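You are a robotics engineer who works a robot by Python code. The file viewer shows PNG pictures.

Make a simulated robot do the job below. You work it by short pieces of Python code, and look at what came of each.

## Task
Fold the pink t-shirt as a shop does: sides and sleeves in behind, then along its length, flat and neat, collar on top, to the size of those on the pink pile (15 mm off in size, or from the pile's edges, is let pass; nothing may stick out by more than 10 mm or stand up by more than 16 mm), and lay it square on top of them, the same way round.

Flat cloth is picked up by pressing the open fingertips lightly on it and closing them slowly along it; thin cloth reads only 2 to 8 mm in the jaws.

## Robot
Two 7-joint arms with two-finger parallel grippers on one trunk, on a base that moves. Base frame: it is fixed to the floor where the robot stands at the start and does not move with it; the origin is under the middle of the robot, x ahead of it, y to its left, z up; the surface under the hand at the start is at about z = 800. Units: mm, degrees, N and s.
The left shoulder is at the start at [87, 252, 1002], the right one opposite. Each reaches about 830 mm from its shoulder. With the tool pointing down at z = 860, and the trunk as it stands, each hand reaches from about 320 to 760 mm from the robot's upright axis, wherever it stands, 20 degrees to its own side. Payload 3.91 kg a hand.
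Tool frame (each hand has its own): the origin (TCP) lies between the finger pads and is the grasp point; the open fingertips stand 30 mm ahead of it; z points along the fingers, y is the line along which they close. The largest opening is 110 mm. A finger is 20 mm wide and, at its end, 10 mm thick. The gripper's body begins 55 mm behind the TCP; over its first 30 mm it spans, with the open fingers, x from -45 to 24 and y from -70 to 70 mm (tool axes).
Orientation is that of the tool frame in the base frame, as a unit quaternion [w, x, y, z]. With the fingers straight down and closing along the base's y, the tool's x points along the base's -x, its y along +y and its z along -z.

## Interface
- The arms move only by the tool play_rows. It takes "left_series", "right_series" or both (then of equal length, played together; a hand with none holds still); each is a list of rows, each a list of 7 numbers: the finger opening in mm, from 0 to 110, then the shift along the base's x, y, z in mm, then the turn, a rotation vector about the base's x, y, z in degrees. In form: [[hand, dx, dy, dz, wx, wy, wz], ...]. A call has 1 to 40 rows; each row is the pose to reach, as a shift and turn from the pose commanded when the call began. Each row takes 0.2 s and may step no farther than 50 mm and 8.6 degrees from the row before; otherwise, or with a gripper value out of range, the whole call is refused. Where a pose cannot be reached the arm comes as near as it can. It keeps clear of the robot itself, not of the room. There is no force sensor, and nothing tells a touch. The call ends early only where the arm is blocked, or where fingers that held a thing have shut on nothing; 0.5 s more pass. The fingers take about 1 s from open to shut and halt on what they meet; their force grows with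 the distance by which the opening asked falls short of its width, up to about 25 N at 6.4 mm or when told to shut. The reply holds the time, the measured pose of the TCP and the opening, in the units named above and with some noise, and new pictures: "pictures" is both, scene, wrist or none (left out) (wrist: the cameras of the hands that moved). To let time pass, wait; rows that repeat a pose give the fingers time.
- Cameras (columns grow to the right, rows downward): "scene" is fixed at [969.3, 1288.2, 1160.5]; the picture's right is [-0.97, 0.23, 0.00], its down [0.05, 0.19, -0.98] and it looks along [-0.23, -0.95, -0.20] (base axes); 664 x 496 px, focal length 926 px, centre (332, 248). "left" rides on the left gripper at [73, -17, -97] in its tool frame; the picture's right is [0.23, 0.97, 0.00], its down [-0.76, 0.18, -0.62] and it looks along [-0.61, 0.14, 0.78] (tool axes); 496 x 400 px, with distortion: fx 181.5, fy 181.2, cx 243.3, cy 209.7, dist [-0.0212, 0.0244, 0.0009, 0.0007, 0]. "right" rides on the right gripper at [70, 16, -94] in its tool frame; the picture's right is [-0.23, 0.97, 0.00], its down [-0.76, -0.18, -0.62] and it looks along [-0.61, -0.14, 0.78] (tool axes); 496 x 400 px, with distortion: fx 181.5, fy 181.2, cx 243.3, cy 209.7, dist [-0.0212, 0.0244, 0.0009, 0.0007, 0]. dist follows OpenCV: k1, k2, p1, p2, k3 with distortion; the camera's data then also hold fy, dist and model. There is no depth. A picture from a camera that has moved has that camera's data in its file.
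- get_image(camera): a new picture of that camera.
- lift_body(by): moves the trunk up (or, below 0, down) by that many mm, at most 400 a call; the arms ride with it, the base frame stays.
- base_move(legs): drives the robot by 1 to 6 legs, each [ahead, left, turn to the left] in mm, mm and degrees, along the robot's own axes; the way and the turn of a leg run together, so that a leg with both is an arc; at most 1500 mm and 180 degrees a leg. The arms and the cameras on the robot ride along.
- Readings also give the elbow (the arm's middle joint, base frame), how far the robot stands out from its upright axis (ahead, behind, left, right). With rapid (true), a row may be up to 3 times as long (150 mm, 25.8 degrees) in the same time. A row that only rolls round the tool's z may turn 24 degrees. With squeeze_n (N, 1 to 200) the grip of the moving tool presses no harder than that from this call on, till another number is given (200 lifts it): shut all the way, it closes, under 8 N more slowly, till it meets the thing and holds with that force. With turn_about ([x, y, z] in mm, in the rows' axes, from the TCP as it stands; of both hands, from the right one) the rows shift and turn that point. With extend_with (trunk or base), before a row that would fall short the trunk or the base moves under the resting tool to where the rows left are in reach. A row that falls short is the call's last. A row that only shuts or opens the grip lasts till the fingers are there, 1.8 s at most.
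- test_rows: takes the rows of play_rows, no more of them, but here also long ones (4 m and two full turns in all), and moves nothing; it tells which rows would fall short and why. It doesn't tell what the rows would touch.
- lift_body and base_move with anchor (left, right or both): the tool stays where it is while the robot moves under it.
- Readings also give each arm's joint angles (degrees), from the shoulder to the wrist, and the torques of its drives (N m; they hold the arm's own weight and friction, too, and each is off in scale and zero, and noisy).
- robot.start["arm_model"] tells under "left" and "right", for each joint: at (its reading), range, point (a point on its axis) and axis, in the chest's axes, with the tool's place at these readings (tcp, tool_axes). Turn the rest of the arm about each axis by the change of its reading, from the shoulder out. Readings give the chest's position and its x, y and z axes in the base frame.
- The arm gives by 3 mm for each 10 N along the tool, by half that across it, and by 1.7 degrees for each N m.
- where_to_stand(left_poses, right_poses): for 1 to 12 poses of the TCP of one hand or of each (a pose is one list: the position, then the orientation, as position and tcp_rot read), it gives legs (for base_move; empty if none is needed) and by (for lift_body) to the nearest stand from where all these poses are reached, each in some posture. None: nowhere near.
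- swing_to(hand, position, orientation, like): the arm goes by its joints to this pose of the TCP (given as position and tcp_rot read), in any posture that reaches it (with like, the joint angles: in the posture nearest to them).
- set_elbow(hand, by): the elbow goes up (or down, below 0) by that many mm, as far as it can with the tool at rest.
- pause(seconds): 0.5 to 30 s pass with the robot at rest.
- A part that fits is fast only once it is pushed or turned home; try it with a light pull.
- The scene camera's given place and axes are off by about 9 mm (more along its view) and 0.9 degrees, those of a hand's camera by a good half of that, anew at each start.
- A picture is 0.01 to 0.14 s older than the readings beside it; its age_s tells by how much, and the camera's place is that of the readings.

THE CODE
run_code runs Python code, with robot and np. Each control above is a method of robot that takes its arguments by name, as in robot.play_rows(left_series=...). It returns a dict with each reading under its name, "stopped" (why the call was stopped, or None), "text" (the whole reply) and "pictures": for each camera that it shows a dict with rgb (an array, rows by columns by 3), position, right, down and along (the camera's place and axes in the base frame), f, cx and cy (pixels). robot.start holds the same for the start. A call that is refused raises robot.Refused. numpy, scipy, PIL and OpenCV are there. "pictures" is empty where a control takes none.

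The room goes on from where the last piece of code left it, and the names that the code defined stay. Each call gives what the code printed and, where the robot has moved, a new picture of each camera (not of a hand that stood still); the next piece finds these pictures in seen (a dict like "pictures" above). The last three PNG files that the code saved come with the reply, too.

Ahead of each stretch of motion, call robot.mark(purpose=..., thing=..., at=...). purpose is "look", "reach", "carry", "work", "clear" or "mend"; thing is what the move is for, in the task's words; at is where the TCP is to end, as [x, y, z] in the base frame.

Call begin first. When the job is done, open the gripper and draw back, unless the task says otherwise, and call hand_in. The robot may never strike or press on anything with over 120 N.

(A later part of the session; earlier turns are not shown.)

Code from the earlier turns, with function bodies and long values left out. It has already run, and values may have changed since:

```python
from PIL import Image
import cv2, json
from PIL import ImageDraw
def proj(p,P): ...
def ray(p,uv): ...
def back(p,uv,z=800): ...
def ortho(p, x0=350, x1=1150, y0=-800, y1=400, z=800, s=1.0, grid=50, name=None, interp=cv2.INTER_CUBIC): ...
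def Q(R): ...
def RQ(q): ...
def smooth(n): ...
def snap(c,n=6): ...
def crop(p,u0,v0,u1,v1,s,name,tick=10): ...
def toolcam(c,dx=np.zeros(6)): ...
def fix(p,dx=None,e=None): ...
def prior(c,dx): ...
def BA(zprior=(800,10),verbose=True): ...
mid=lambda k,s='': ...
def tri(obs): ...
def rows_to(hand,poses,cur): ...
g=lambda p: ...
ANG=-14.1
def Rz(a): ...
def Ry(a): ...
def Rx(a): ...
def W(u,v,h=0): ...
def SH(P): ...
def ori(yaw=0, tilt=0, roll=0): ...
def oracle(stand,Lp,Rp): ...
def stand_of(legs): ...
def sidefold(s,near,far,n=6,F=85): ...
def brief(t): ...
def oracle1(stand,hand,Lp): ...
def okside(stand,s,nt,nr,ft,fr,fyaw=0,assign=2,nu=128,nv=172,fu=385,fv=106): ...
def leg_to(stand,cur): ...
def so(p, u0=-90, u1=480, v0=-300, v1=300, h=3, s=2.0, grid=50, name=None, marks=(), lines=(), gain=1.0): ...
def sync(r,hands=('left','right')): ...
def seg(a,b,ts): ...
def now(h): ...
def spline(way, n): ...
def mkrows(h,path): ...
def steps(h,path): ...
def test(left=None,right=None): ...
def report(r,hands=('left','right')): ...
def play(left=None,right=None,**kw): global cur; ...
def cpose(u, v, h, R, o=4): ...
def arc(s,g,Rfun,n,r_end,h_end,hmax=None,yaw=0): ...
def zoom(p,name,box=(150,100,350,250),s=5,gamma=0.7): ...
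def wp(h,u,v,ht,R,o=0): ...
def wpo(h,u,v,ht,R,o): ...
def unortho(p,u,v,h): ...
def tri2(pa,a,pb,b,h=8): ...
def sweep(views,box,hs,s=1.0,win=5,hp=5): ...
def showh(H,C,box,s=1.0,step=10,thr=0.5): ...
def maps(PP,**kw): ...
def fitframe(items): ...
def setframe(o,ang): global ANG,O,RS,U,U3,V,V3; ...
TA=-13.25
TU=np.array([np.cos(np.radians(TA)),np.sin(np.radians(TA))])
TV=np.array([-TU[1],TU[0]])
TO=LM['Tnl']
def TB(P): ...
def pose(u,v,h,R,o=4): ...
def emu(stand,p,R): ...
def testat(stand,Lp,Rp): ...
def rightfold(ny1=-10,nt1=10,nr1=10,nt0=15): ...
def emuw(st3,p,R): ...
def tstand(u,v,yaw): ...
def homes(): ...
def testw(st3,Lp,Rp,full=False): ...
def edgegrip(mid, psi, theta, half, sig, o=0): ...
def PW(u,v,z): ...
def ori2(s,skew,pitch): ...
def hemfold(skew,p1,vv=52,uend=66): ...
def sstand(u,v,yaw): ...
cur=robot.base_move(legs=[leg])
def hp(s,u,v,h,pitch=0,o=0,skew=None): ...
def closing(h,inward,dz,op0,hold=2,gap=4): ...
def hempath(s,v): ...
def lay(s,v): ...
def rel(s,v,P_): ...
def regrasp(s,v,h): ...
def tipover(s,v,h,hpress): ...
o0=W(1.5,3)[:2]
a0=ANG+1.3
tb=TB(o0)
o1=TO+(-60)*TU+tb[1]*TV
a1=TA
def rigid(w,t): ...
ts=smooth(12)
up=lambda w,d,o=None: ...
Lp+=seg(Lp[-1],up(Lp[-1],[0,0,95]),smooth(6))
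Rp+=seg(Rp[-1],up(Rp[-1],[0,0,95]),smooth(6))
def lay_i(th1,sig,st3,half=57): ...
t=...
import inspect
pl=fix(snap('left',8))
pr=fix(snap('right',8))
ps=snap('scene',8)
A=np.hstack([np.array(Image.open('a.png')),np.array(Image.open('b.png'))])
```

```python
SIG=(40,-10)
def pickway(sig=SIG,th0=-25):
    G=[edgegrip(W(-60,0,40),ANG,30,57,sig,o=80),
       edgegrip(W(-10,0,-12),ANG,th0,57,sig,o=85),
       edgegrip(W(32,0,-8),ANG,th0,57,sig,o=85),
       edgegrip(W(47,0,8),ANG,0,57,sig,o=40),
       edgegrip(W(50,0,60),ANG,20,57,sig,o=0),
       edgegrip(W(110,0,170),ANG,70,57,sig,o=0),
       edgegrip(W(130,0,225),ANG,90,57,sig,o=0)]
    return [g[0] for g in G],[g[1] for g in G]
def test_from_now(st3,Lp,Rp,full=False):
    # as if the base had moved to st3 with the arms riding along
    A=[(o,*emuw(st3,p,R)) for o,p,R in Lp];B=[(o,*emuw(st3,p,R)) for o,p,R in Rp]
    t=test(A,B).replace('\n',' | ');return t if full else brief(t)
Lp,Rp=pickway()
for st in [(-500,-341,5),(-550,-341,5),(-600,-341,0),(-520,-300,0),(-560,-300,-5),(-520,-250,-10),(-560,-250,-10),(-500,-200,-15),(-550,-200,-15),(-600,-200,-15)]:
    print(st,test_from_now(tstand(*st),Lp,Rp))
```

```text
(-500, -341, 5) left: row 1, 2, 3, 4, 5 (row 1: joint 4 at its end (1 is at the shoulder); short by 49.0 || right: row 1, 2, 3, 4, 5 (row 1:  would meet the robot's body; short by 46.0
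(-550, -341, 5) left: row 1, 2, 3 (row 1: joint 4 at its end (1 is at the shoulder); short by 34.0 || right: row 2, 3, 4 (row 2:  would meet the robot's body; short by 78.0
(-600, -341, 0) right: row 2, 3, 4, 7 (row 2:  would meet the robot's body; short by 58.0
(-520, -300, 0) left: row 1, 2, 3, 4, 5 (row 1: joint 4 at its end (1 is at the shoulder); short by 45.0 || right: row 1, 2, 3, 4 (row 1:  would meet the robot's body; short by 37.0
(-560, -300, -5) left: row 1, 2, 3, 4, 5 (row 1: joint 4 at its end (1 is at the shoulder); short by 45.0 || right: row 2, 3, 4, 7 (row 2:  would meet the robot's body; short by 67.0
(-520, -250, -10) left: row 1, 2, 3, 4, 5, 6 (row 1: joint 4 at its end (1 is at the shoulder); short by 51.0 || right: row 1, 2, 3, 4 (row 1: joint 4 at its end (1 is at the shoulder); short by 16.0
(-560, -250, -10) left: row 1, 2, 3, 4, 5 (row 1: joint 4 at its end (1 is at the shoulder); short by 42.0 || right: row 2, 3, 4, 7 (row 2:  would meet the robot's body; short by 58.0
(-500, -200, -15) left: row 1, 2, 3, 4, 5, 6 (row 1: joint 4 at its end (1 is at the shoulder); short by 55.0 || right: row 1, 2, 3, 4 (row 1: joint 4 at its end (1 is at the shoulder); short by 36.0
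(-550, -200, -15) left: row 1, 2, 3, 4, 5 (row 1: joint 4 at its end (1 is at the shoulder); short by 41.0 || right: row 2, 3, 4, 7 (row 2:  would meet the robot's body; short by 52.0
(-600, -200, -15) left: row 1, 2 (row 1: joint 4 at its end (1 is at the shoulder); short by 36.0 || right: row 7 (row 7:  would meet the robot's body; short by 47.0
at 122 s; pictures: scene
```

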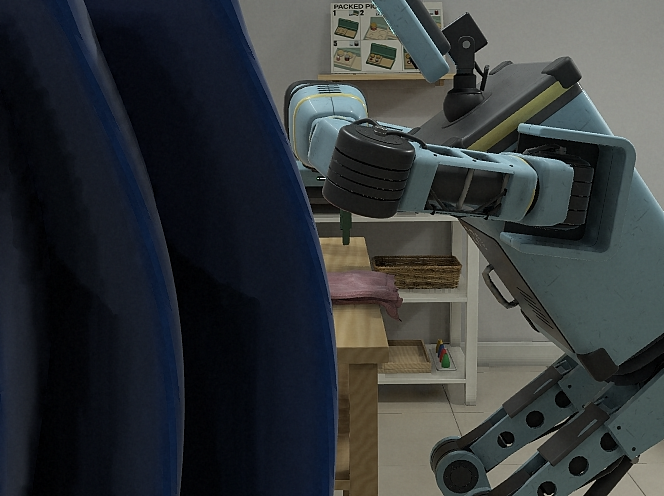

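```python
def pickway(sig=SIG,th0=-25):
    G=[edgegrip(W(-90,0,40),ANG,35,57,sig,o=80),
       edgegrip(W(-10,0,-12),ANG,th0,57,sig,o=85),
       edgegrip(W(32,0,-8),ANG,th0,57,sig,o=85),
       edgegrip(W(47,0,8),ANG,0,57,sig,o=40),
       edgegrip(W(50,0,60),ANG,10,57,sig,o=0),
       edgegrip(W(60,0,170),ANG,40,57,sig,o=0),
       edgegrip(W(-40,0,225),ANG,90,57,sig,o=0)]
    return [g[0] for g in G],[g[1] for g in G]
for th0 in(-25,-12):
  Lp,Rp=pickway(th0=th0)
  for st in [(-640,-341,5),(-680,-341,5),(-720,-341,5),(-640,-300,0),(-680,-300,0),(-640,-250,-5),(-680,-250,-5),(-640,-200,-15)]:
    print(th0,st,test_from_now(tstand(*st),Lp,Rp))
print(robot.start['arm_model']['left'])
```

```text
-25 (-640, -341, 5) right: row 2, 3, 4 (row 2:  would meet the robot's body; short by 52.0
-25 (-680, -341, 5) right: row 2, 3 (row 2: joint 3, 6 at its end (1 is at the shoulder); short by 33.0
-25 (-720, -341, 5) OK
-25 (-640, -300, 0) right: row 2, 3, 4 (row 2:  would meet the robot's body; short by 46.0
-25 (-680, -300, 0) OK
-25 (-640, -250, -5) OK
-25 (-680, -250, -5) OK
-25 (-640, -200, -15) left: row 1, 2 (row 1: joint 4 at its end (1 is at the shoulder); short by 23.0
-12 (-640, -341, 5) right: row 2, 3 (row 2:  would meet the robot's body; short by 28.0
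-12 (-680, -341, 5) right: row 2 (row 2: joint 3, 6 at its end (1 is at the shoulder); short by 6.0
-12 (-720, -341, 5) OK
-12 (-640, -300, 0) right: row 2 (row 2: joint 3, 6 at its end (1 is at the shoulder); short by 17.0
-12 (-680, -300, 0) OK
-12 (-640, -250, -5) OK
-12 (-680, -250, -5) OK
-12 (-640, -200, -15) left: row 1, 2 (row 1: joint 4 at its end (1 is at the shoulder); short by 23.0
{'at': [153.98, 22.45, -93.33, 85.08, 115.69, -99.81, 64.18], 'range': [[-66.0, 170.0], [-23.0, 147.0], [-147.0, 147.0], [2.0, 144.0], [-164.0, 164.0], [-115.0, 115.0], [-172.0, 172.0]], 'point': [[20.0, 182.0, 0.0], [20.0, 252.0, 0.0], [60.5, 290.1, 82.9], [161.5, 351.4, 285.9], [198.0, 278.0, 348.0], [250.9, 92.8, 428.9], [282.8, 93.0, 384.1]], 'axis': [[0.0, -1.0, 0.0], [-0.8987, 0.0, 0.4386], [-0.4054, -0.3818, -0.8306], [0.8874, 0.0537, -0.4578], [-0.2533, 0.8866, -0.3871], [-0.7318, -0.4373, -0.5227], [-0.5803, -0.0024, 0.8144]], 'slides': [False, False, False, False, False, False, False], 'tcp': [361.1, 93.3, 274.1], 'tool_axes': [[-0.8144, -0.002, -0.5803], [-0.003, 1.0, 0.0008], [0.5803, 0.0024, -0.8144]]}
at 122 s; pictures: scene
```

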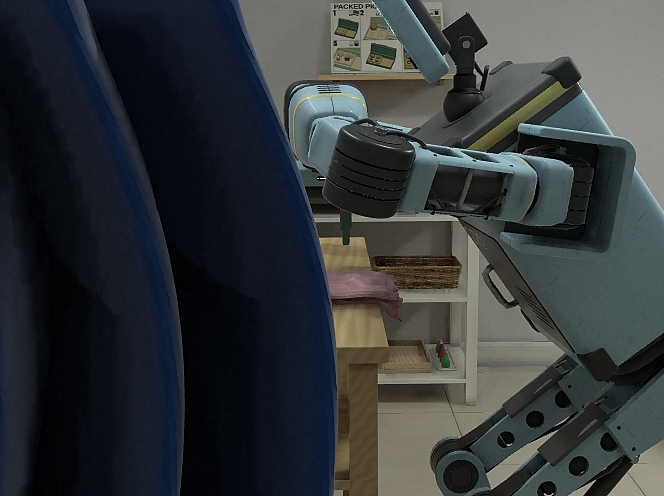

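```python
ortho(pl,-900,900,-1100,900,z=0,s=0.4,grid=200,name='a.png');ortho(pr,-900,900,-1100,900,z=0,s=0.4,grid=200,name='b.png')
A=np.hstack([np.array(Image.open('a.png')),np.array(Image.open('b.png'))]);Image.fromarray(A).save('ab.png')
print(tstand(-680,-290,0))
print(robot.start['text'][:1500])
st=robot.start['pictures']
Image.fromarray(np.hstack([st['left']['rgb'],st['right']['rgb'],st['scene']['rgb'][:400]])).save('st.png')
```

```text
(np.float64(-126.56956754167334), np.float64(-0.5738128917834047), -13.25)
clock: 0.0
left_position: [524.5, 93.2, 1026.2]
left_tcp_rot: [-0.001, -0.001, 1.0, 0.001]
left_opening: 109.9
left_joint angles: [154.0, 22.4, -93.3, 85.1, 115.7, -99.8, 64.2]
left_joint torques: [17.47, 0.08, 8.31, -5.94, -0.01, 0.12, 0.32]
left_elbow: [369.2, 351.1, 1152.0]
right_position: [485.8, -330.2, 940.8]
right_tcp_rot: [0.004, -0.002, 1.0, 0.001]
right_opening: 109.9
right_joint angles: [152.0, 61.6, -100.6, 108.1, 105.5, -97.8, 46.2]
right_joint torques: [13.22, -3.65, 7.96, -1.4, -0.13, -0.27, 0.05]
right_elbow: [255.1, -531.0, 1079.0]
trunk travel left (down, up): [-261.0, 253.0]
robot x, y, heading: [0.8, -1.1, -0.0]
stands out: [570.0, 320.0, 420.0, 600.0]
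chest position: [71.1, 0.1, 1013.9]
chest axes: [[0.8129, 0.0, -0.5824], [0.0, 1.0, 0.0], [0.5824, 0.0, 0.8129]]
at 122 s; pictures: b.png, ab.png, st.png
```

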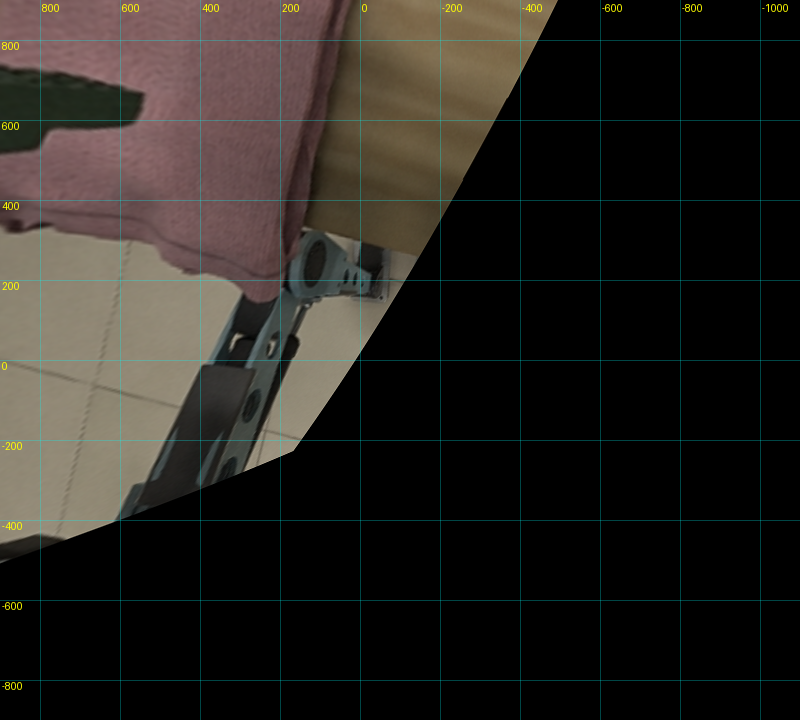

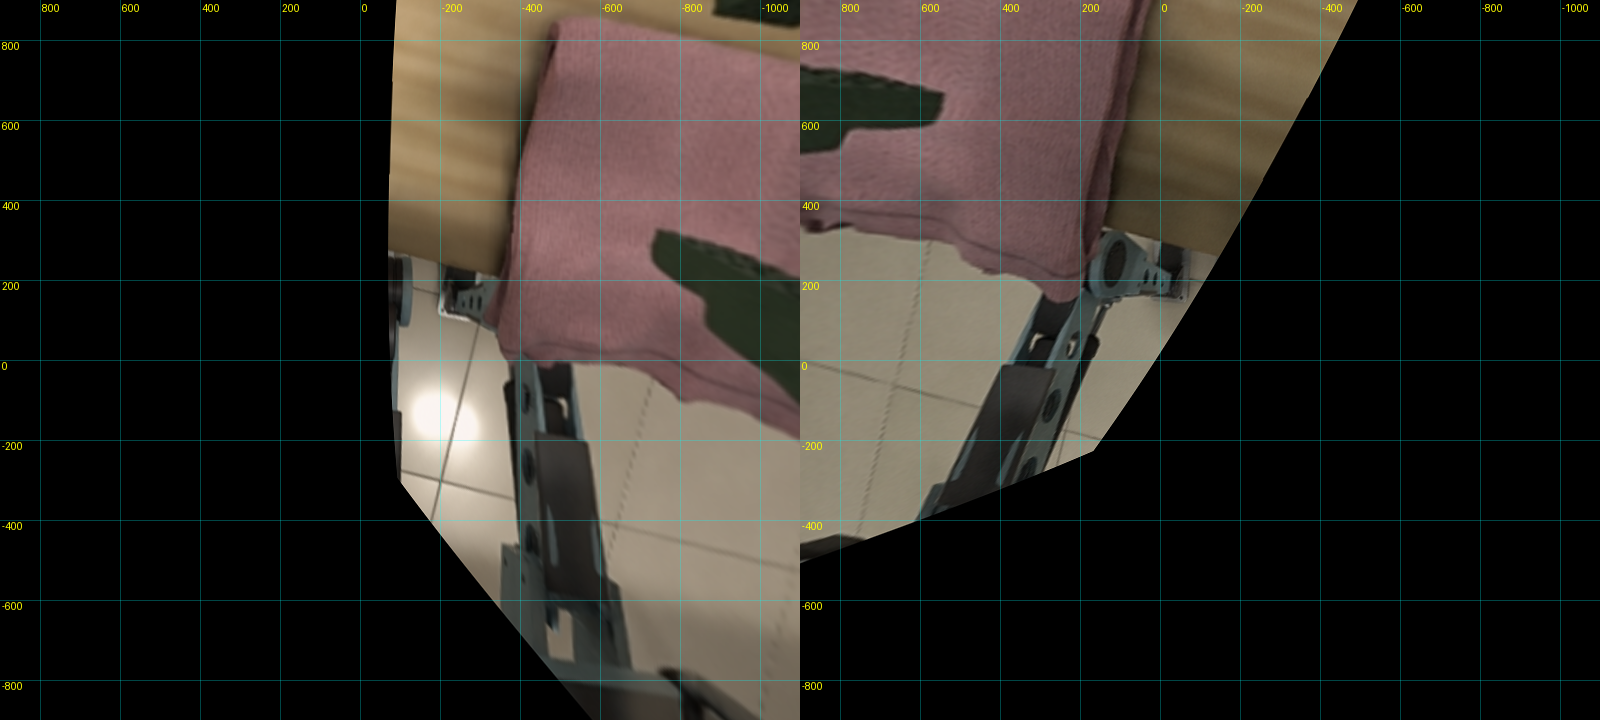

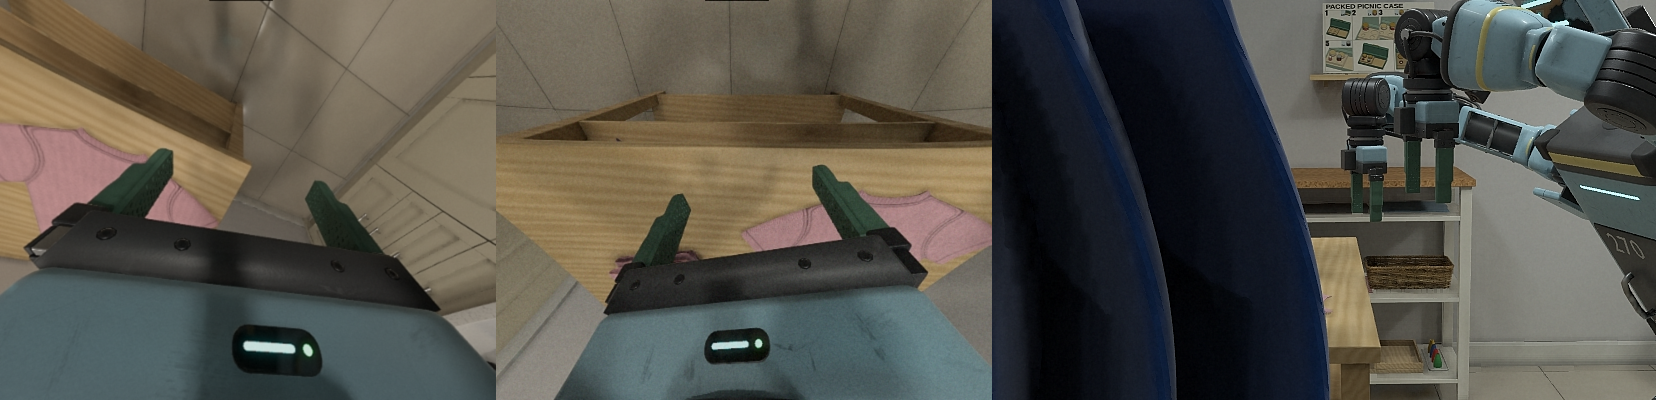

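```python
def lowtip(u,h,th,o,sig=SIG,half=57,v=0):
    # pose from the place of the lower fingertip's inner face
    n=np.array([np.sin(np.radians(th)),np.cos(np.radians(th))])
    m=np.array([u,h])+n*o/2
    return edgegrip(W(m[0],v,m[1]),ANG,th,half,sig,o=o)
def pickway(th0=-28):
    G=[edgegrip(W(-120,0,55),ANG,35,57,SIG,o=80),
       lowtip(-5,-42,th0+8,90),lowtip(20,-42,th0,90),lowtip(46,-36,th0,90),lowtip(47,-12,th0+8,70),lowtip(48,2,0,40),lowtip(48,3,0,0),
       edgegrip(W(52,0,60),ANG,22,57,SIG,o=0),edgegrip(W(58,0,110),ANG,45,57,SIG,o=0),edgegrip(W(55,0,150),ANG,70,57,SIG,o=0),edgegrip(W(20,0,195),ANG,88,57,SIG,o=0),edgegrip(W(-40,0,220),ANG,90,57,SIG,o=0)]
    return [g[0] for g in G],[g[1] for g in G]
Lp,Rp=pickway()
for st in [(-650,-255,-5),(-635,-255,-5),(-665,-255,-5),(-650,-275,-5),(-650,-235,-5),(-650,-255,-1),(-650,-255,-9),(-665,-250,0),(-665,-250,5),(-650,-230,5),(-620,-220,0),(-680,-270,0)]:
    print(st,test_from_now(tstand(*st),Lp,Rp))
```

```text
(-650, -255, -5) left: row 1 (row 1: joint 4 at its end (1 is at the shoulder); short by 14.0 || right: row 2, 3, 4 (row 2: joint 3, 6 at its end (1 is at the shoulder); short by 36.0
(-635, -255, -5) left: row 1, 2 (row 1: joint 4 at its end (1 is at the shoulder); short by 21.0 || right: row 2, 3, 4, 5 (row 2: joint 3, 6 at its end (1 is at the shoulder); short by 45.0
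(-665, -255, -5) OK
(-650, -275, -5) left: row 1, 2 (row 1: joint 4 at its end (1 is at the shoulder); short by 22.0 || right: row 2, 3, 4 (row 2:  would meet the robot's body; short by 37.0
(-650, -235, -5) OK
(-650, -255, -1) right: row 2, 3, 4, 5 (row 2: joint 3, 6 at its end (1 is at the shoulder); short by 45.0
(-650, -255, -9) left: row 1, 2 (row 1: joint 4 at its end (1 is at the shoulder); short by 27.0
(-665, -250, 0) right: row 2, 3, 4, 5 (row 2: joint 3, 6 at its end (1 is at the shoulder); short by 42.0
(-665, -250, 5) right: row 2, 3, 4, 5 (row 2: joint 3, 6 at its end (1 is at the shoulder); short by 53.0
(-650, -230, 5) right: row 1, 2, 3, 4, 5, 6 (row 1: joint 4 at its end (1 is at the shoulder); short by 40.0
(-620, -220, 0) right: row 1, 2, 3, 4, 5, 6 (row 1: joint 4 at its end (1 is at the shoulder); short by 36.0
(-680, -270, 0) right: row 2, 3, 4 (row 2: joint 3, 6 at its end (1 is at the shoulder); short by 32.0
at 122 s; pictures: scene
```

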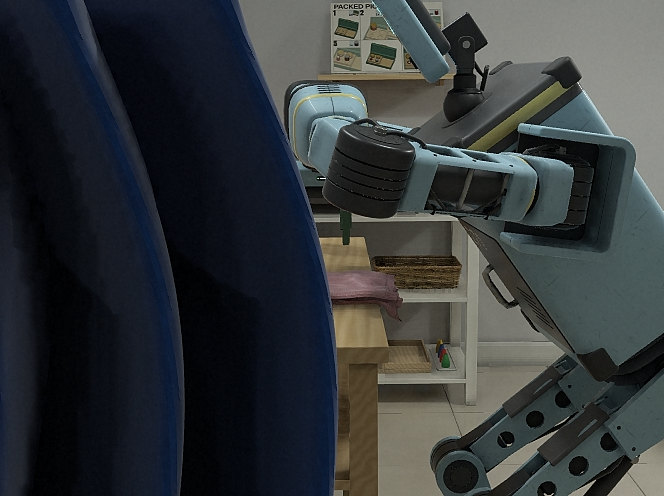

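```python
def pickway(th0=-28):
    G=[edgegrip(W(-120,0,55),ANG,35,57,SIG,o=80),
       lowtip(-5,-42,th0+8,90),lowtip(20,-42,th0,90),lowtip(46,-36,th0,90),lowtip(47,-12,th0+8,70),lowtip(48,2,0,40),lowtip(48,3,0,0),
       edgegrip(W(52,0,60),ANG,22,57,SIG,o=0),edgegrip(W(52,0,110),ANG,43,57,SIG,o=0),edgegrip(W(35,0,150),ANG,65,57,SIG,o=0),edgegrip(W(-20,0,195),ANG,85,57,SIG,o=0),edgegrip(W(-90,0,220),ANG,90,57,SIG,o=0)]
    return [g[0] for g in G],[g[1] for g in G]
Lp,Rp=pickway()
for u in(-680,-700,-720,-740):
  for v,y in((-290,-3),(-260,-3),(-290,-8),(-260,-8),(-230,-8),(-320,-8)):
    print((u,v,y),test_from_now(tstand(u,v,y),Lp,Rp))
```

```text
(-680, -290, -3) OK
(-680, -260, -3) OK
(-680, -290, -8) left: row 1 (row 1: joint 4 at its end (1 is at the shoulder); short by 20.0
(-680, -260, -8) OK
(-680, -230, -8) OK
(-680, -320, -8) left: row 1, 2 (row 1: joint 4 at its end (1 is at the shoulder); short by 35.0 || right: row 11 (row 11:  would meet the robot's body; short by 21.0
(-700, -290, -3) OK
(-700, -260, -3) OK
(-700, -290, -8) right: row 11 (row 11:  would meet the robot's body; short by 7.0
(-700, -260, -8) OK
(-700, -230, -8) OK
(-700, -320, -8) right: row 11, 12 (row 11:  would meet the robot's body; short by 51.0
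(-720, -290, -3) OK
(-720, -260, -3) OK
(-720, -290, -8) right: row 11, 12 (row 11:  would meet the robot's body; short by 40.0
(-720, -260, -8) right: row 11 (row 11:  would meet the robot's body; short by 5.0
(-720, -230, -8) OK
(-720, -320, -8) right: row 10, 11, 12 (row 10:  would meet the robot's body; short by 6.0
(-740, -290, -3) right: row 11 (row 11:  would meet the robot's body; short by 7.0
(-740, -260, -3) OK
(-740, -290, -8) right: row 11, 12 (row 11:  would meet the robot's body; short by 68.0
(-740, -260, -8) right: row 11, 12 (row 11:  would meet the robot's body; short by 40.0
(-740, -230, -8) right: row 11 (row 11:  would meet the robot's body; short by 14.0
(-740, -320, -8) right: row 10, 11, 12 (row 10:  would meet the robot's body; short by 17.0
at 122 s; pictures: scene
```

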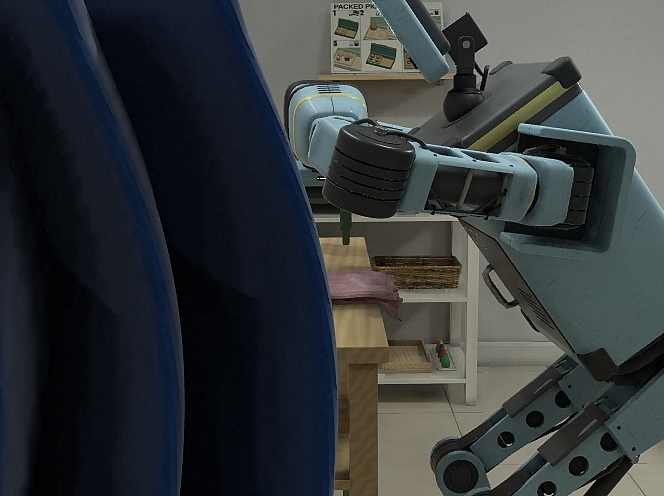

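```python
leg=leg_to((-635,52.6,-4),cur);print(leg)
robot.mark(purpose='reach',thing='collar end of the folded pink t-shirt',at=[float(x) for x in W(18,0,6)])
cur=robot.base_move(legs=[leg]);sync(cur)
print(cur['stopped'],cur['robot x, y, heading'],TB(np.array([*cur['robot x, y, heading'][:2],0])),cur['chest position']);report(cur)
```

```text
[-388.53206597418927, 91.35531949957011, -8.95]
None [-124.8, 31.0, -16.9] [-685.51426992 -258.86111985] [-58.4, 12.9, 1013.5]
left tip [-225.1   87.5  104.1] err [0. 0. 0.] rot err [0. 0. 0.] open 60.1 
   q [133.7, 33.3, -77.5, 121.5, 106.3, -88.0, -6.0] tau [14.52, -0.78, 8.35, -4.55, -0.01, 0.33, 0.32] elbow [354.0, 317.0, 1050.1]
right tip [-244.1  -39.1  108.1] err [0. 0. 0.] rot err [0. 0. 0.] open 60.4 
   q [136.3, 34.9, -78.3, 126.0, 105.3, -86.2, 9.9] tau [13.82, 0.44, 7.46, -1.71, -0.17, -0.04, 0.06] elbow [108.0, -473.9, 1061.0]
at 124 s; pictures: scene, right, left
```

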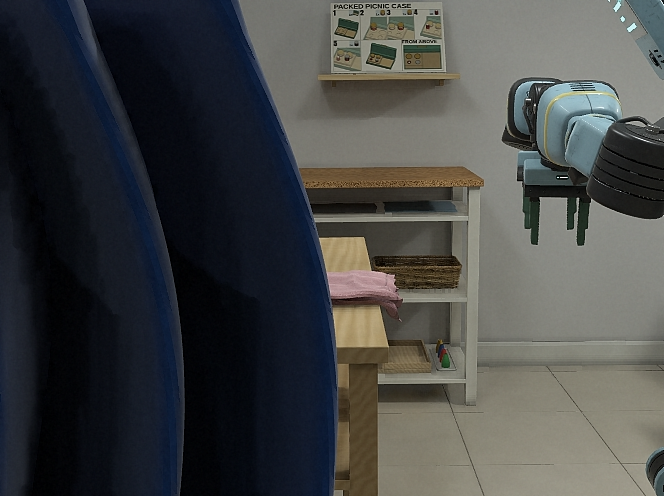

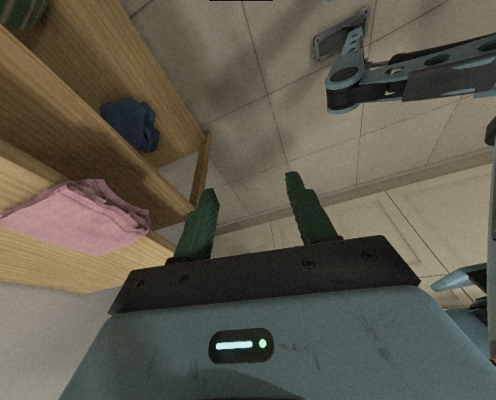

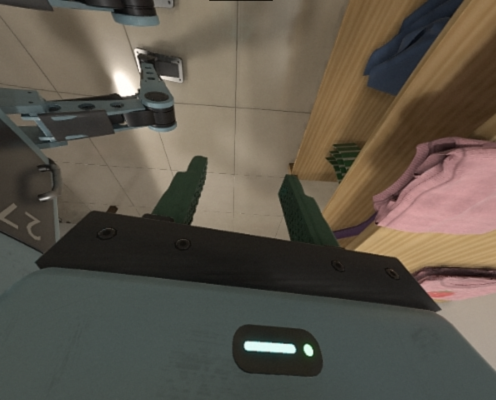

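```python
G=[edgegrip(W(-125,0,55),ANG,35,57,SIG,o=80),lowtip(0,-42,-22,90)]
n=20
L=spline([now('left')]+[g[0] for g in G],n);R_=spline([now('right')]+[g[1] for g in G],n)
print(steps('left',L),steps('right',R_))
Lp,Rp=pickway()
t=test(L+Lp[2:],R_+Rp[2:]);print(brief(t))
if brief(t)=='OK':
    robot.mark(purpose='reach',thing='collar end of the folded pink t-shirt',at=[float(x) for x in W(18,0,6)])
    r=play(L,R_)
    pl=fix(snap('left',8));pr=fix(snap('right',8));ps=snap('scene',8)
    Image.fromarray(np.hstack([pl['rgb'],pr['rgb']])).resize((1984,800),Image.BICUBIC).save('raw.png')
    zoom(ps,'sc.png',(320,230,520,380),6)
```

```text
(np.float64(15.24416804850477), np.float64(7.262060881130607)) (np.float64(15.822043542950807), np.float64(7.172777221411633))
OK
clock 128.9 stopped None
left tip [-16.8  56.8   0.2] err [-0.  -0.2  0.6] rot err [ 0.1  0.2 -0.1] open 89.8 
   q [79.0, 37.4, -77.2, 101.0, -86.0, -35.2, 31.2] tau [13.69, 1.45, 7.78, 2.33, -0.35, -0.62, 0.25] elbow [271.8, 363.9, 802.0]
right tip [-17.4 -56.8  -0. ] err [-0.4  0.5  0.3] rot err [ 0.2  0.1 -0.2] open 89.4 
   q [114.9, 7.4, -130.9, 93.7, -25.4, -114.3, 40.1] tau [16.52, 0.65, 5.98, 0.85, -0.68, -0.69, 0.07] elbow [187.8, -345.9, 920.9]
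at 129 s; pictures: scene, right, left, raw.png, sc.png
```

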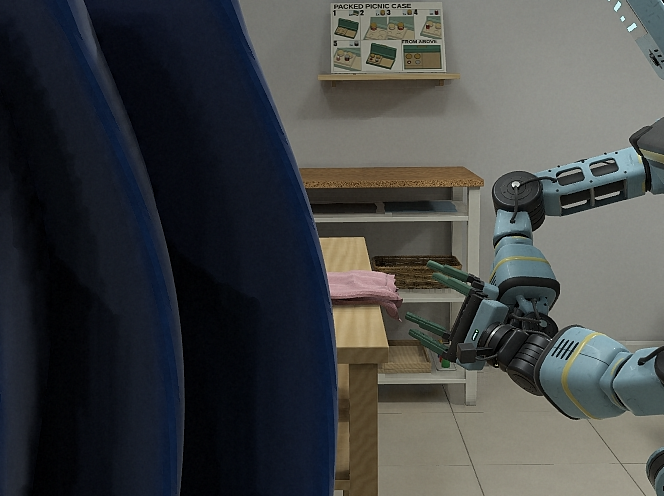

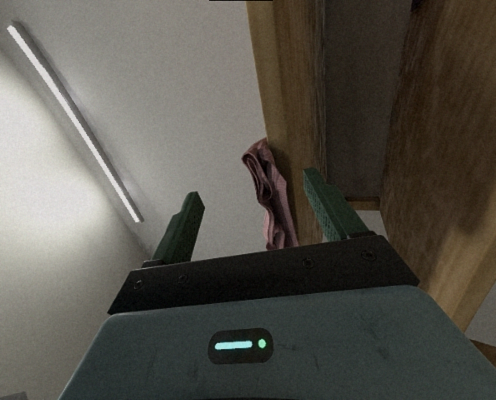

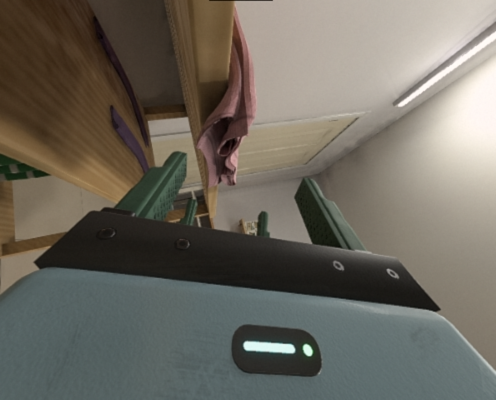

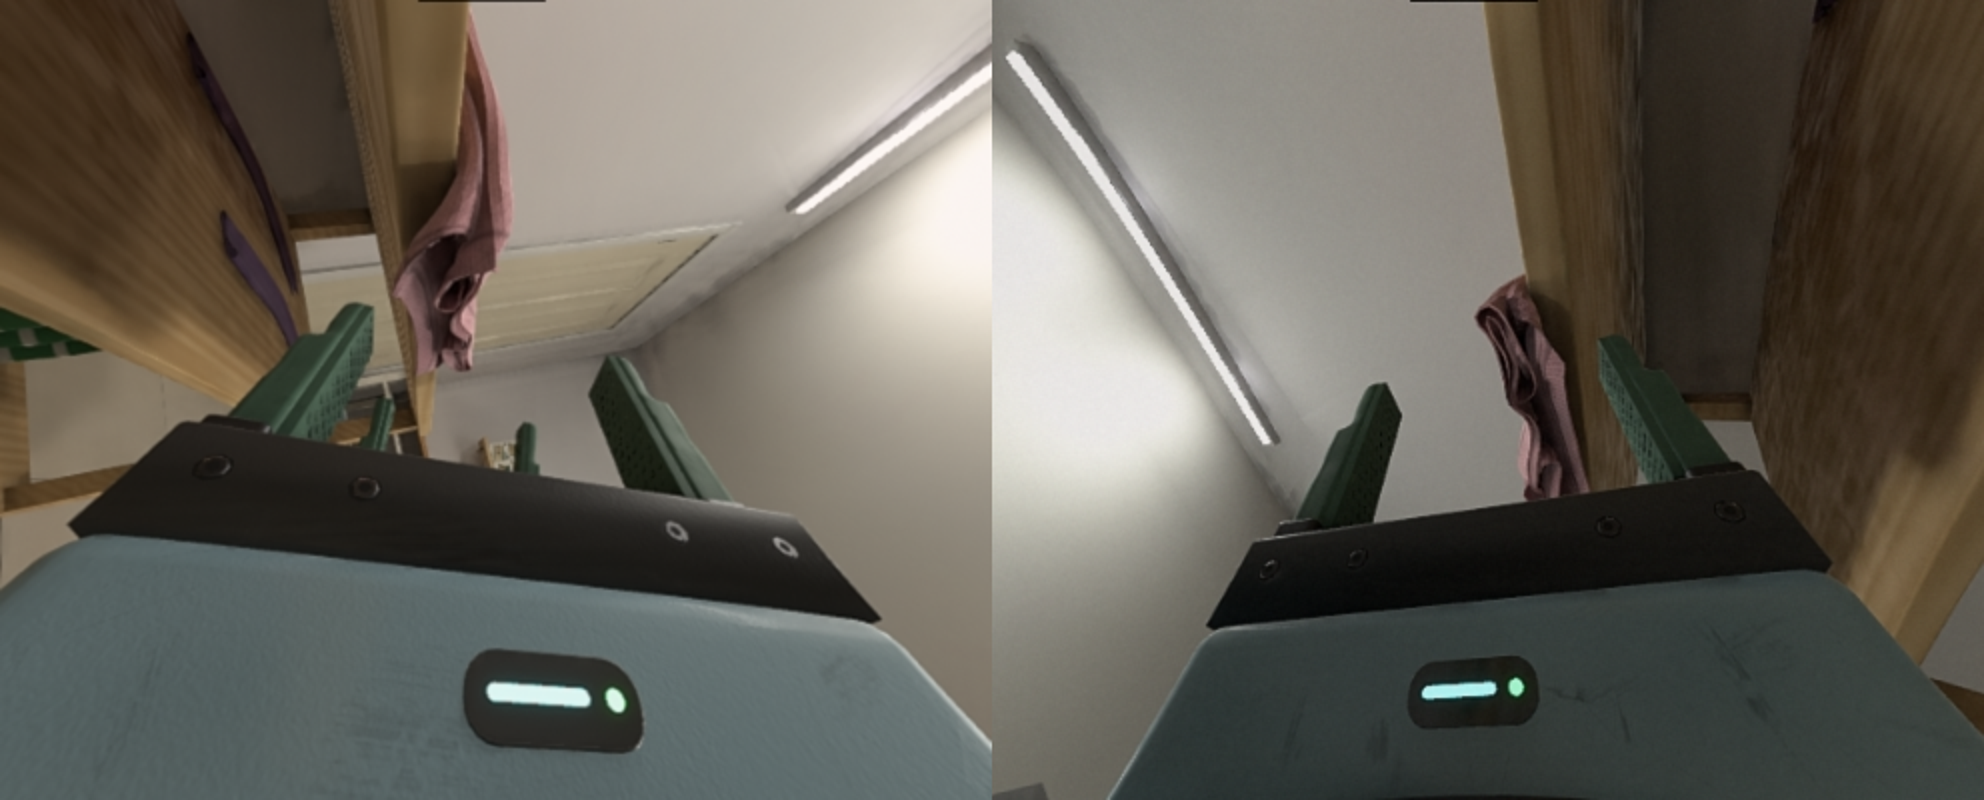

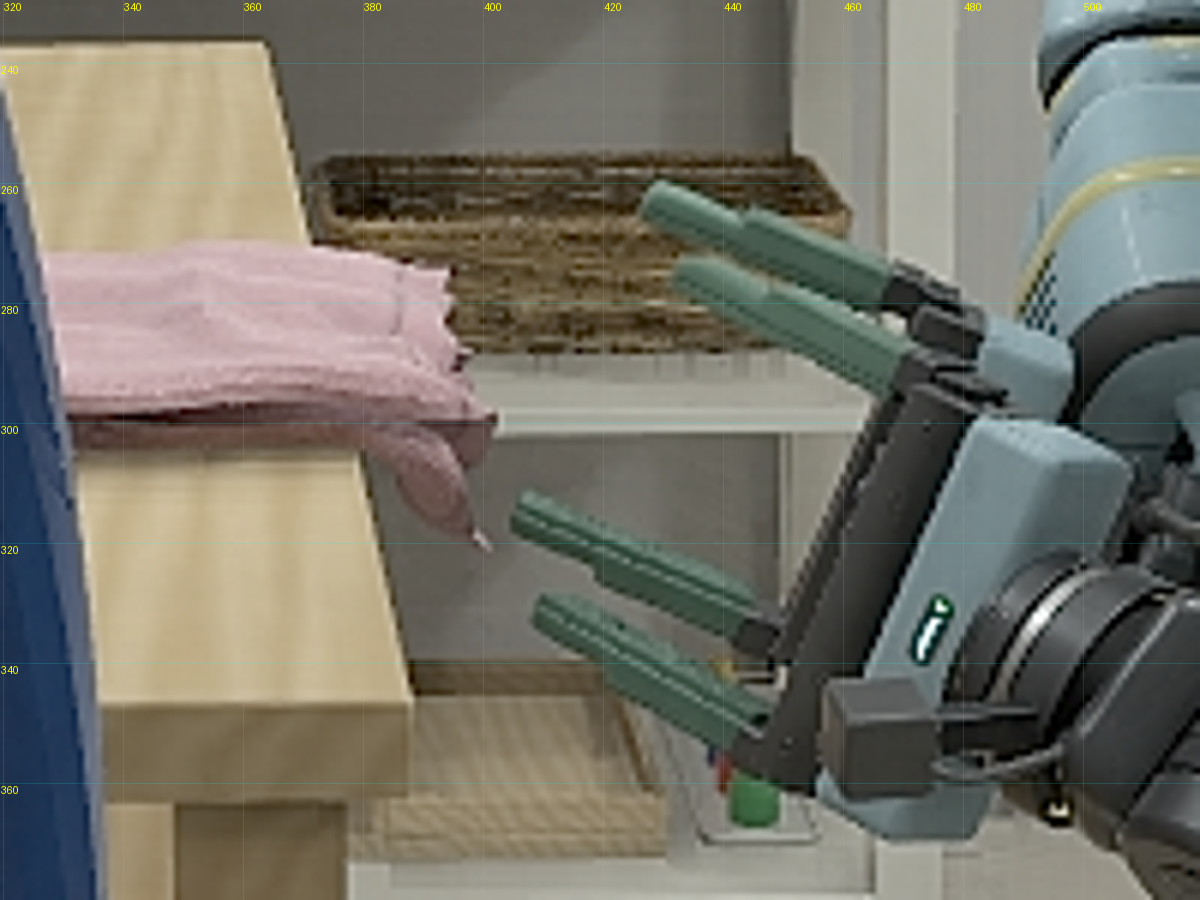

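```python
def view(p,target,fov=60,size=800,name=None,lines=(),pts=(),gamma=1.0):
    # upright pinhole view from the hand camera toward a point
    c=np.array(p['position']);z=np.array(target)-c;z/=np.linalg.norm(z);x=np.cross(z,[0,0,1.]);x/=np.linalg.norm(x);y=np.cross(z,x)
    f=size/2/np.tan(np.radians(fov/2));a=(np.arange(size)-size/2+.5)/f
    X,Y=np.meshgrid(a,a);D=c+200*(z+X[...,None]*x+Y[...,None]*y)
    uv=proj(p,D).astype(np.float32);out=cv2.remap(np.ascontiguousarray(p['rgb']),uv[...,0],uv[...,1],cv2.INTER_CUBIC)
    out=(255*(out/255.)**gamma).astype(np.uint8)
    im=Image.fromarray(out);dr=ImageDraw.Draw(im,'RGBA')
    def pp(P):
        d=np.array(P)-c;return (size/2+f*(d@x)/(d@z),size/2+f*(d@y)/(d@z))
    for ln in lines: dr.line([pp(P) for P in ln],fill=(0,255,255,150))
    for P in pts:
        q=pp(P);dr.ellipse([q[0]-3,q[1]-3,q[0]+3,q[1]+3],fill=(255,255,0,255))
    for k in range(0,size,100): dr.text((k+2,2),str(k),fill=(255,0,0,255));dr.text((2,k+2),str(k),fill=(255,0,0,255))
    if name: im.save(name)
    def rayf(px,py):
        d=z+(px-size/2)/f*x+(py-size/2)/f*y;return c,d/np.linalg.norm(d)
    return np.array(im),rayf
def edge(ue,ht): return [[W(ue,v,h) for v in(-200,-100,0,100,130)] for h in(ht,ht-26)]
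a,ra=view(pl,W(40,60,0),55,lines=edge(60.8,2.5),gamma=.75);b,rb=view(pr,W(30,-40,0),55,lines=edge(56,6),gamma=.6)
Image.fromarray(np.hstack([a,b])).save('ab.png')
print(SH(pl['position']),SH(pr['position']))
```

```text
[-60.66576545 190.47504598 -34.87055581] [-147.2089571  -111.81808428  -71.88814766]
at 129 s; pictures: ab.png
```

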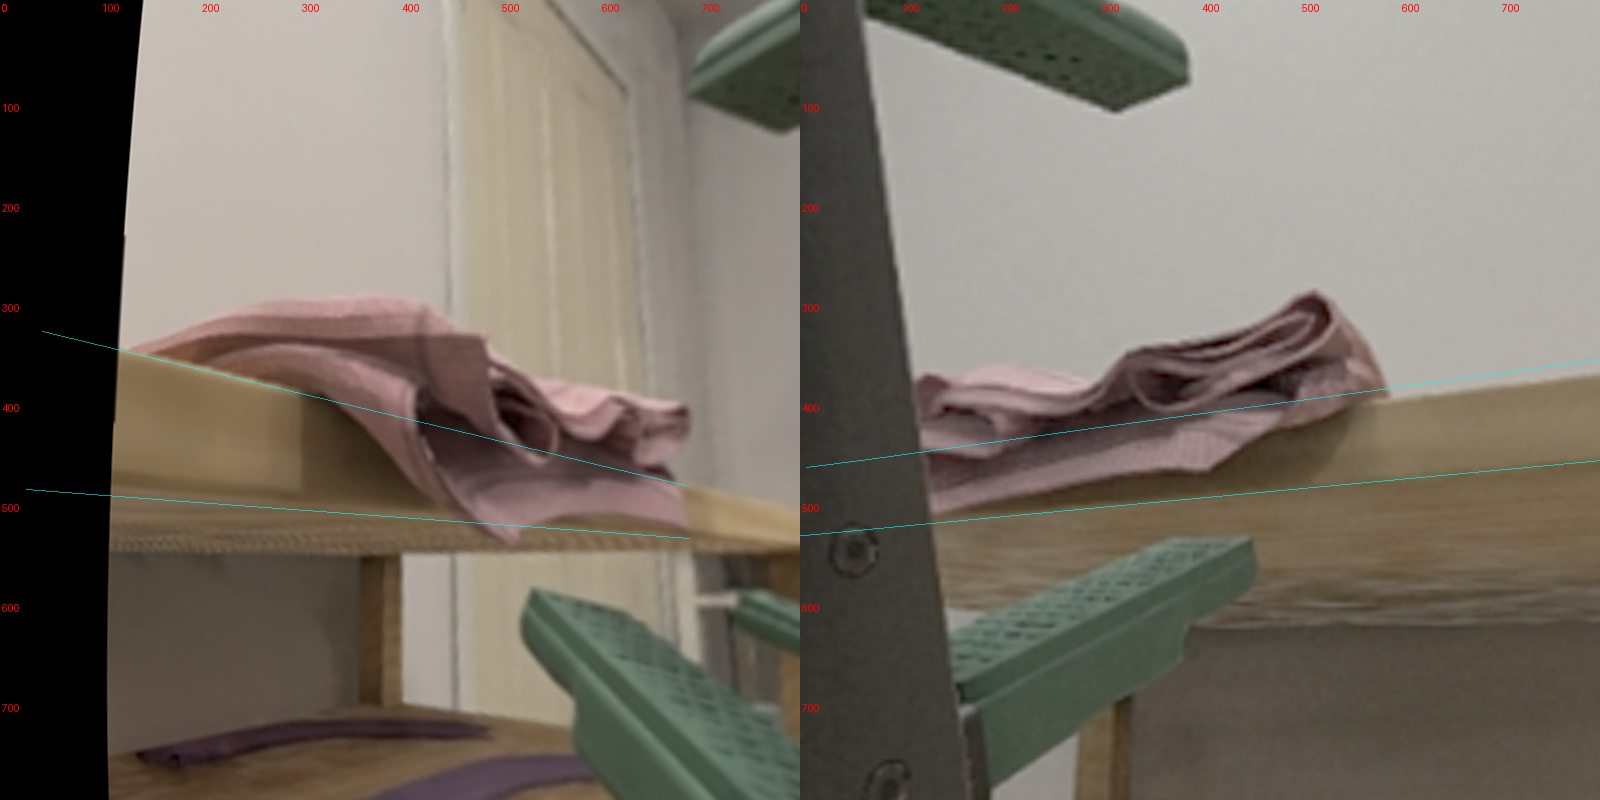

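```python
def fingerlines(h):
    p=np.array(cur[h+'_position']);R=RQ(cur[h+'_tcp_rot']);o=cur[h+'_opening']/2;out=[]
    for s in(1,-1):
        c=[p+R.apply([x,s*y,30]) for x,y in((10,o),(10,o+10),(-10,o+10),(-10,o),(10,o))];out.append(c)
        for x,y in((10,o),(-10,o),(10,o+10)): out.append([p+R.apply([x,s*y,30]),p+R.apply([x,s*y,-5])])
    return out
def sceneov(ps,lines,box,s,name,off=(-8,14),gamma=1.0):
    im=Image.fromarray((255*(ps['rgb']/255.)**gamma).astype(np.uint8)).crop(box).resize(((box[2]-box[0])*s,(box[3]-box[1])*s),Image.BICUBIC);dr=ImageDraw.Draw(im,'RGBA')
    for ln in lines:
        uv=proj(ps,np.array(ln))+off
        dr.line([((a-box[0]+.5)*s,(b-box[1]+.5)*s) for a,b in uv],fill=(0,0,255,200))
    im.save(name)
lines=fingerlines('left')+fingerlines('right')+[[W(60,v,3) for v in(-592,307.6)]]
sceneov(ps,lines,(340,230,460,370),9,'sc.png')
for nm,(px,py),vv,rr in(('L collar tip',(505,537),52,ra),('L hem corner',(478,330),80,ra),('L shoulder corner',(405,388),82,ra),('R collar tip',(410,468),-45,rb),('R hem corner',(515,292),-72,rb),('R shoulder',(550,358),-82,rb)):
    c,d=rr(px,py);c_=SH(c);d_=SH(c+d)-c_;print(nm,(c_+d_*(vv-c_[1])/d_[1]).round(1))
```

```text
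L collar tip [ 19.2  52.  -29.8]
L hem corner [ 7.3 80.   4.9]
L shoulder corner [21.9 82.  -3.8]
R collar tip [ 24.3 -45.  -20.7]
R hem corner [ 32.7 -72.   27.2]
R shoulder [ 21.2 -82.    1.7]
at 129 s; pictures: sc.png
```

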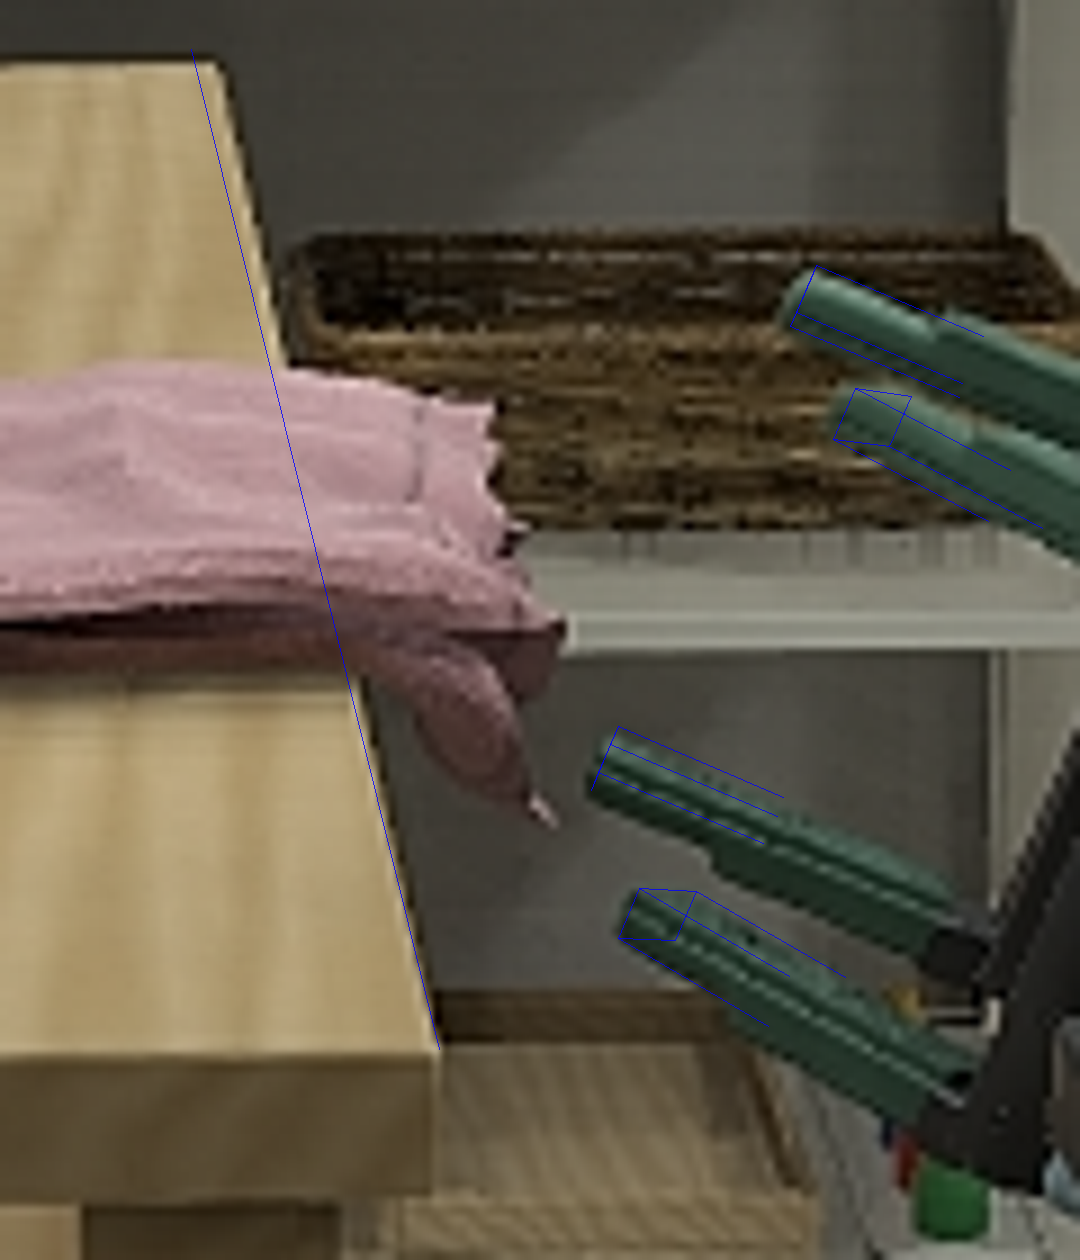

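```python
wl=[(22,-39,-27,90),(42,-30,-29,88),(43,-14,-24,76),(45,-3,-11,58),(47,2,0,42)]
wr=[(24,-38,-27,90),(45,-28,-29,88),(46,-12,-24,76),(48,-1,-11,58),(50,3.5,0,42)]
ns=[3,3,3,3,3]
def chain(h,way,ns):
    out=[];a=now(h)
    for w,n in zip(way,ns):
        out+=seg(a,w,np.arange(1,n+1)/n);a=w
    return out
L=chain('left',[lowtip(*w)[0] for w in wl],ns);R_=chain('right',[lowtip(*w)[1] for w in wr],ns)
print(steps('left',L),steps('right',R_))
t=test(L+Lp[7:],R_+Rp[7:]);print(brief(t))
if brief(t)=='OK':
    robot.mark(purpose='reach',thing='collar end of the folded pink t-shirt',at=[float(x) for x in W(20,0,7)])
    r=play(L,R_)
    pl=fix(snap('left',8));pr=fix(snap('right',8));ps=snap('scene',8)
    a,ra=view(pl,W(35,60,10),55,lines=edge(57,2.5),gamma=.75);b,rb=view(pr,W(30,-50,10),55,lines=edge(55,4),gamma=.6)
    Image.fromarray(np.hstack([a,b])).save('ab.png')
    sceneov(ps,[],(340,230,460,350),8,'sc.png')
```

```text
(np.float64(6.862751514140412), np.float64(4.33333333333334)) (np.float64(7.2994248704904425), np.float64(4.333333333333335))
OK
clock 132.3 stopped None
left tip [46.8 56.7 22.3] err [-0.3 -0.2 -0.8] rot err [-0.1 -0.1 -0.1] open 41.9 
   q [95.1, 38.3, -81.6, 100.9, -38.2, -26.3, 14.2] tau [16.96, 1.62, 9.37, 0.96, -0.46, -0.17, 0.27] elbow [315.1, 354.1, 863.0]
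right tip [ 49.5 -56.7  23.9] err [-0.4  0.5 -0.6] rot err [-0.   0.1 -0.1] open 41.9 
   q [113.5, 17.5, -106.9, 97.2, -14.6, -90.5, 18.4] tau [18.13, 0.79, 8.38, 1.76, -1.0, -0.56, -0.02] elbow [167.1, -393.9, 925.0]
at 132 s; pictures: scene, right, left, ab.png, sc.png
```

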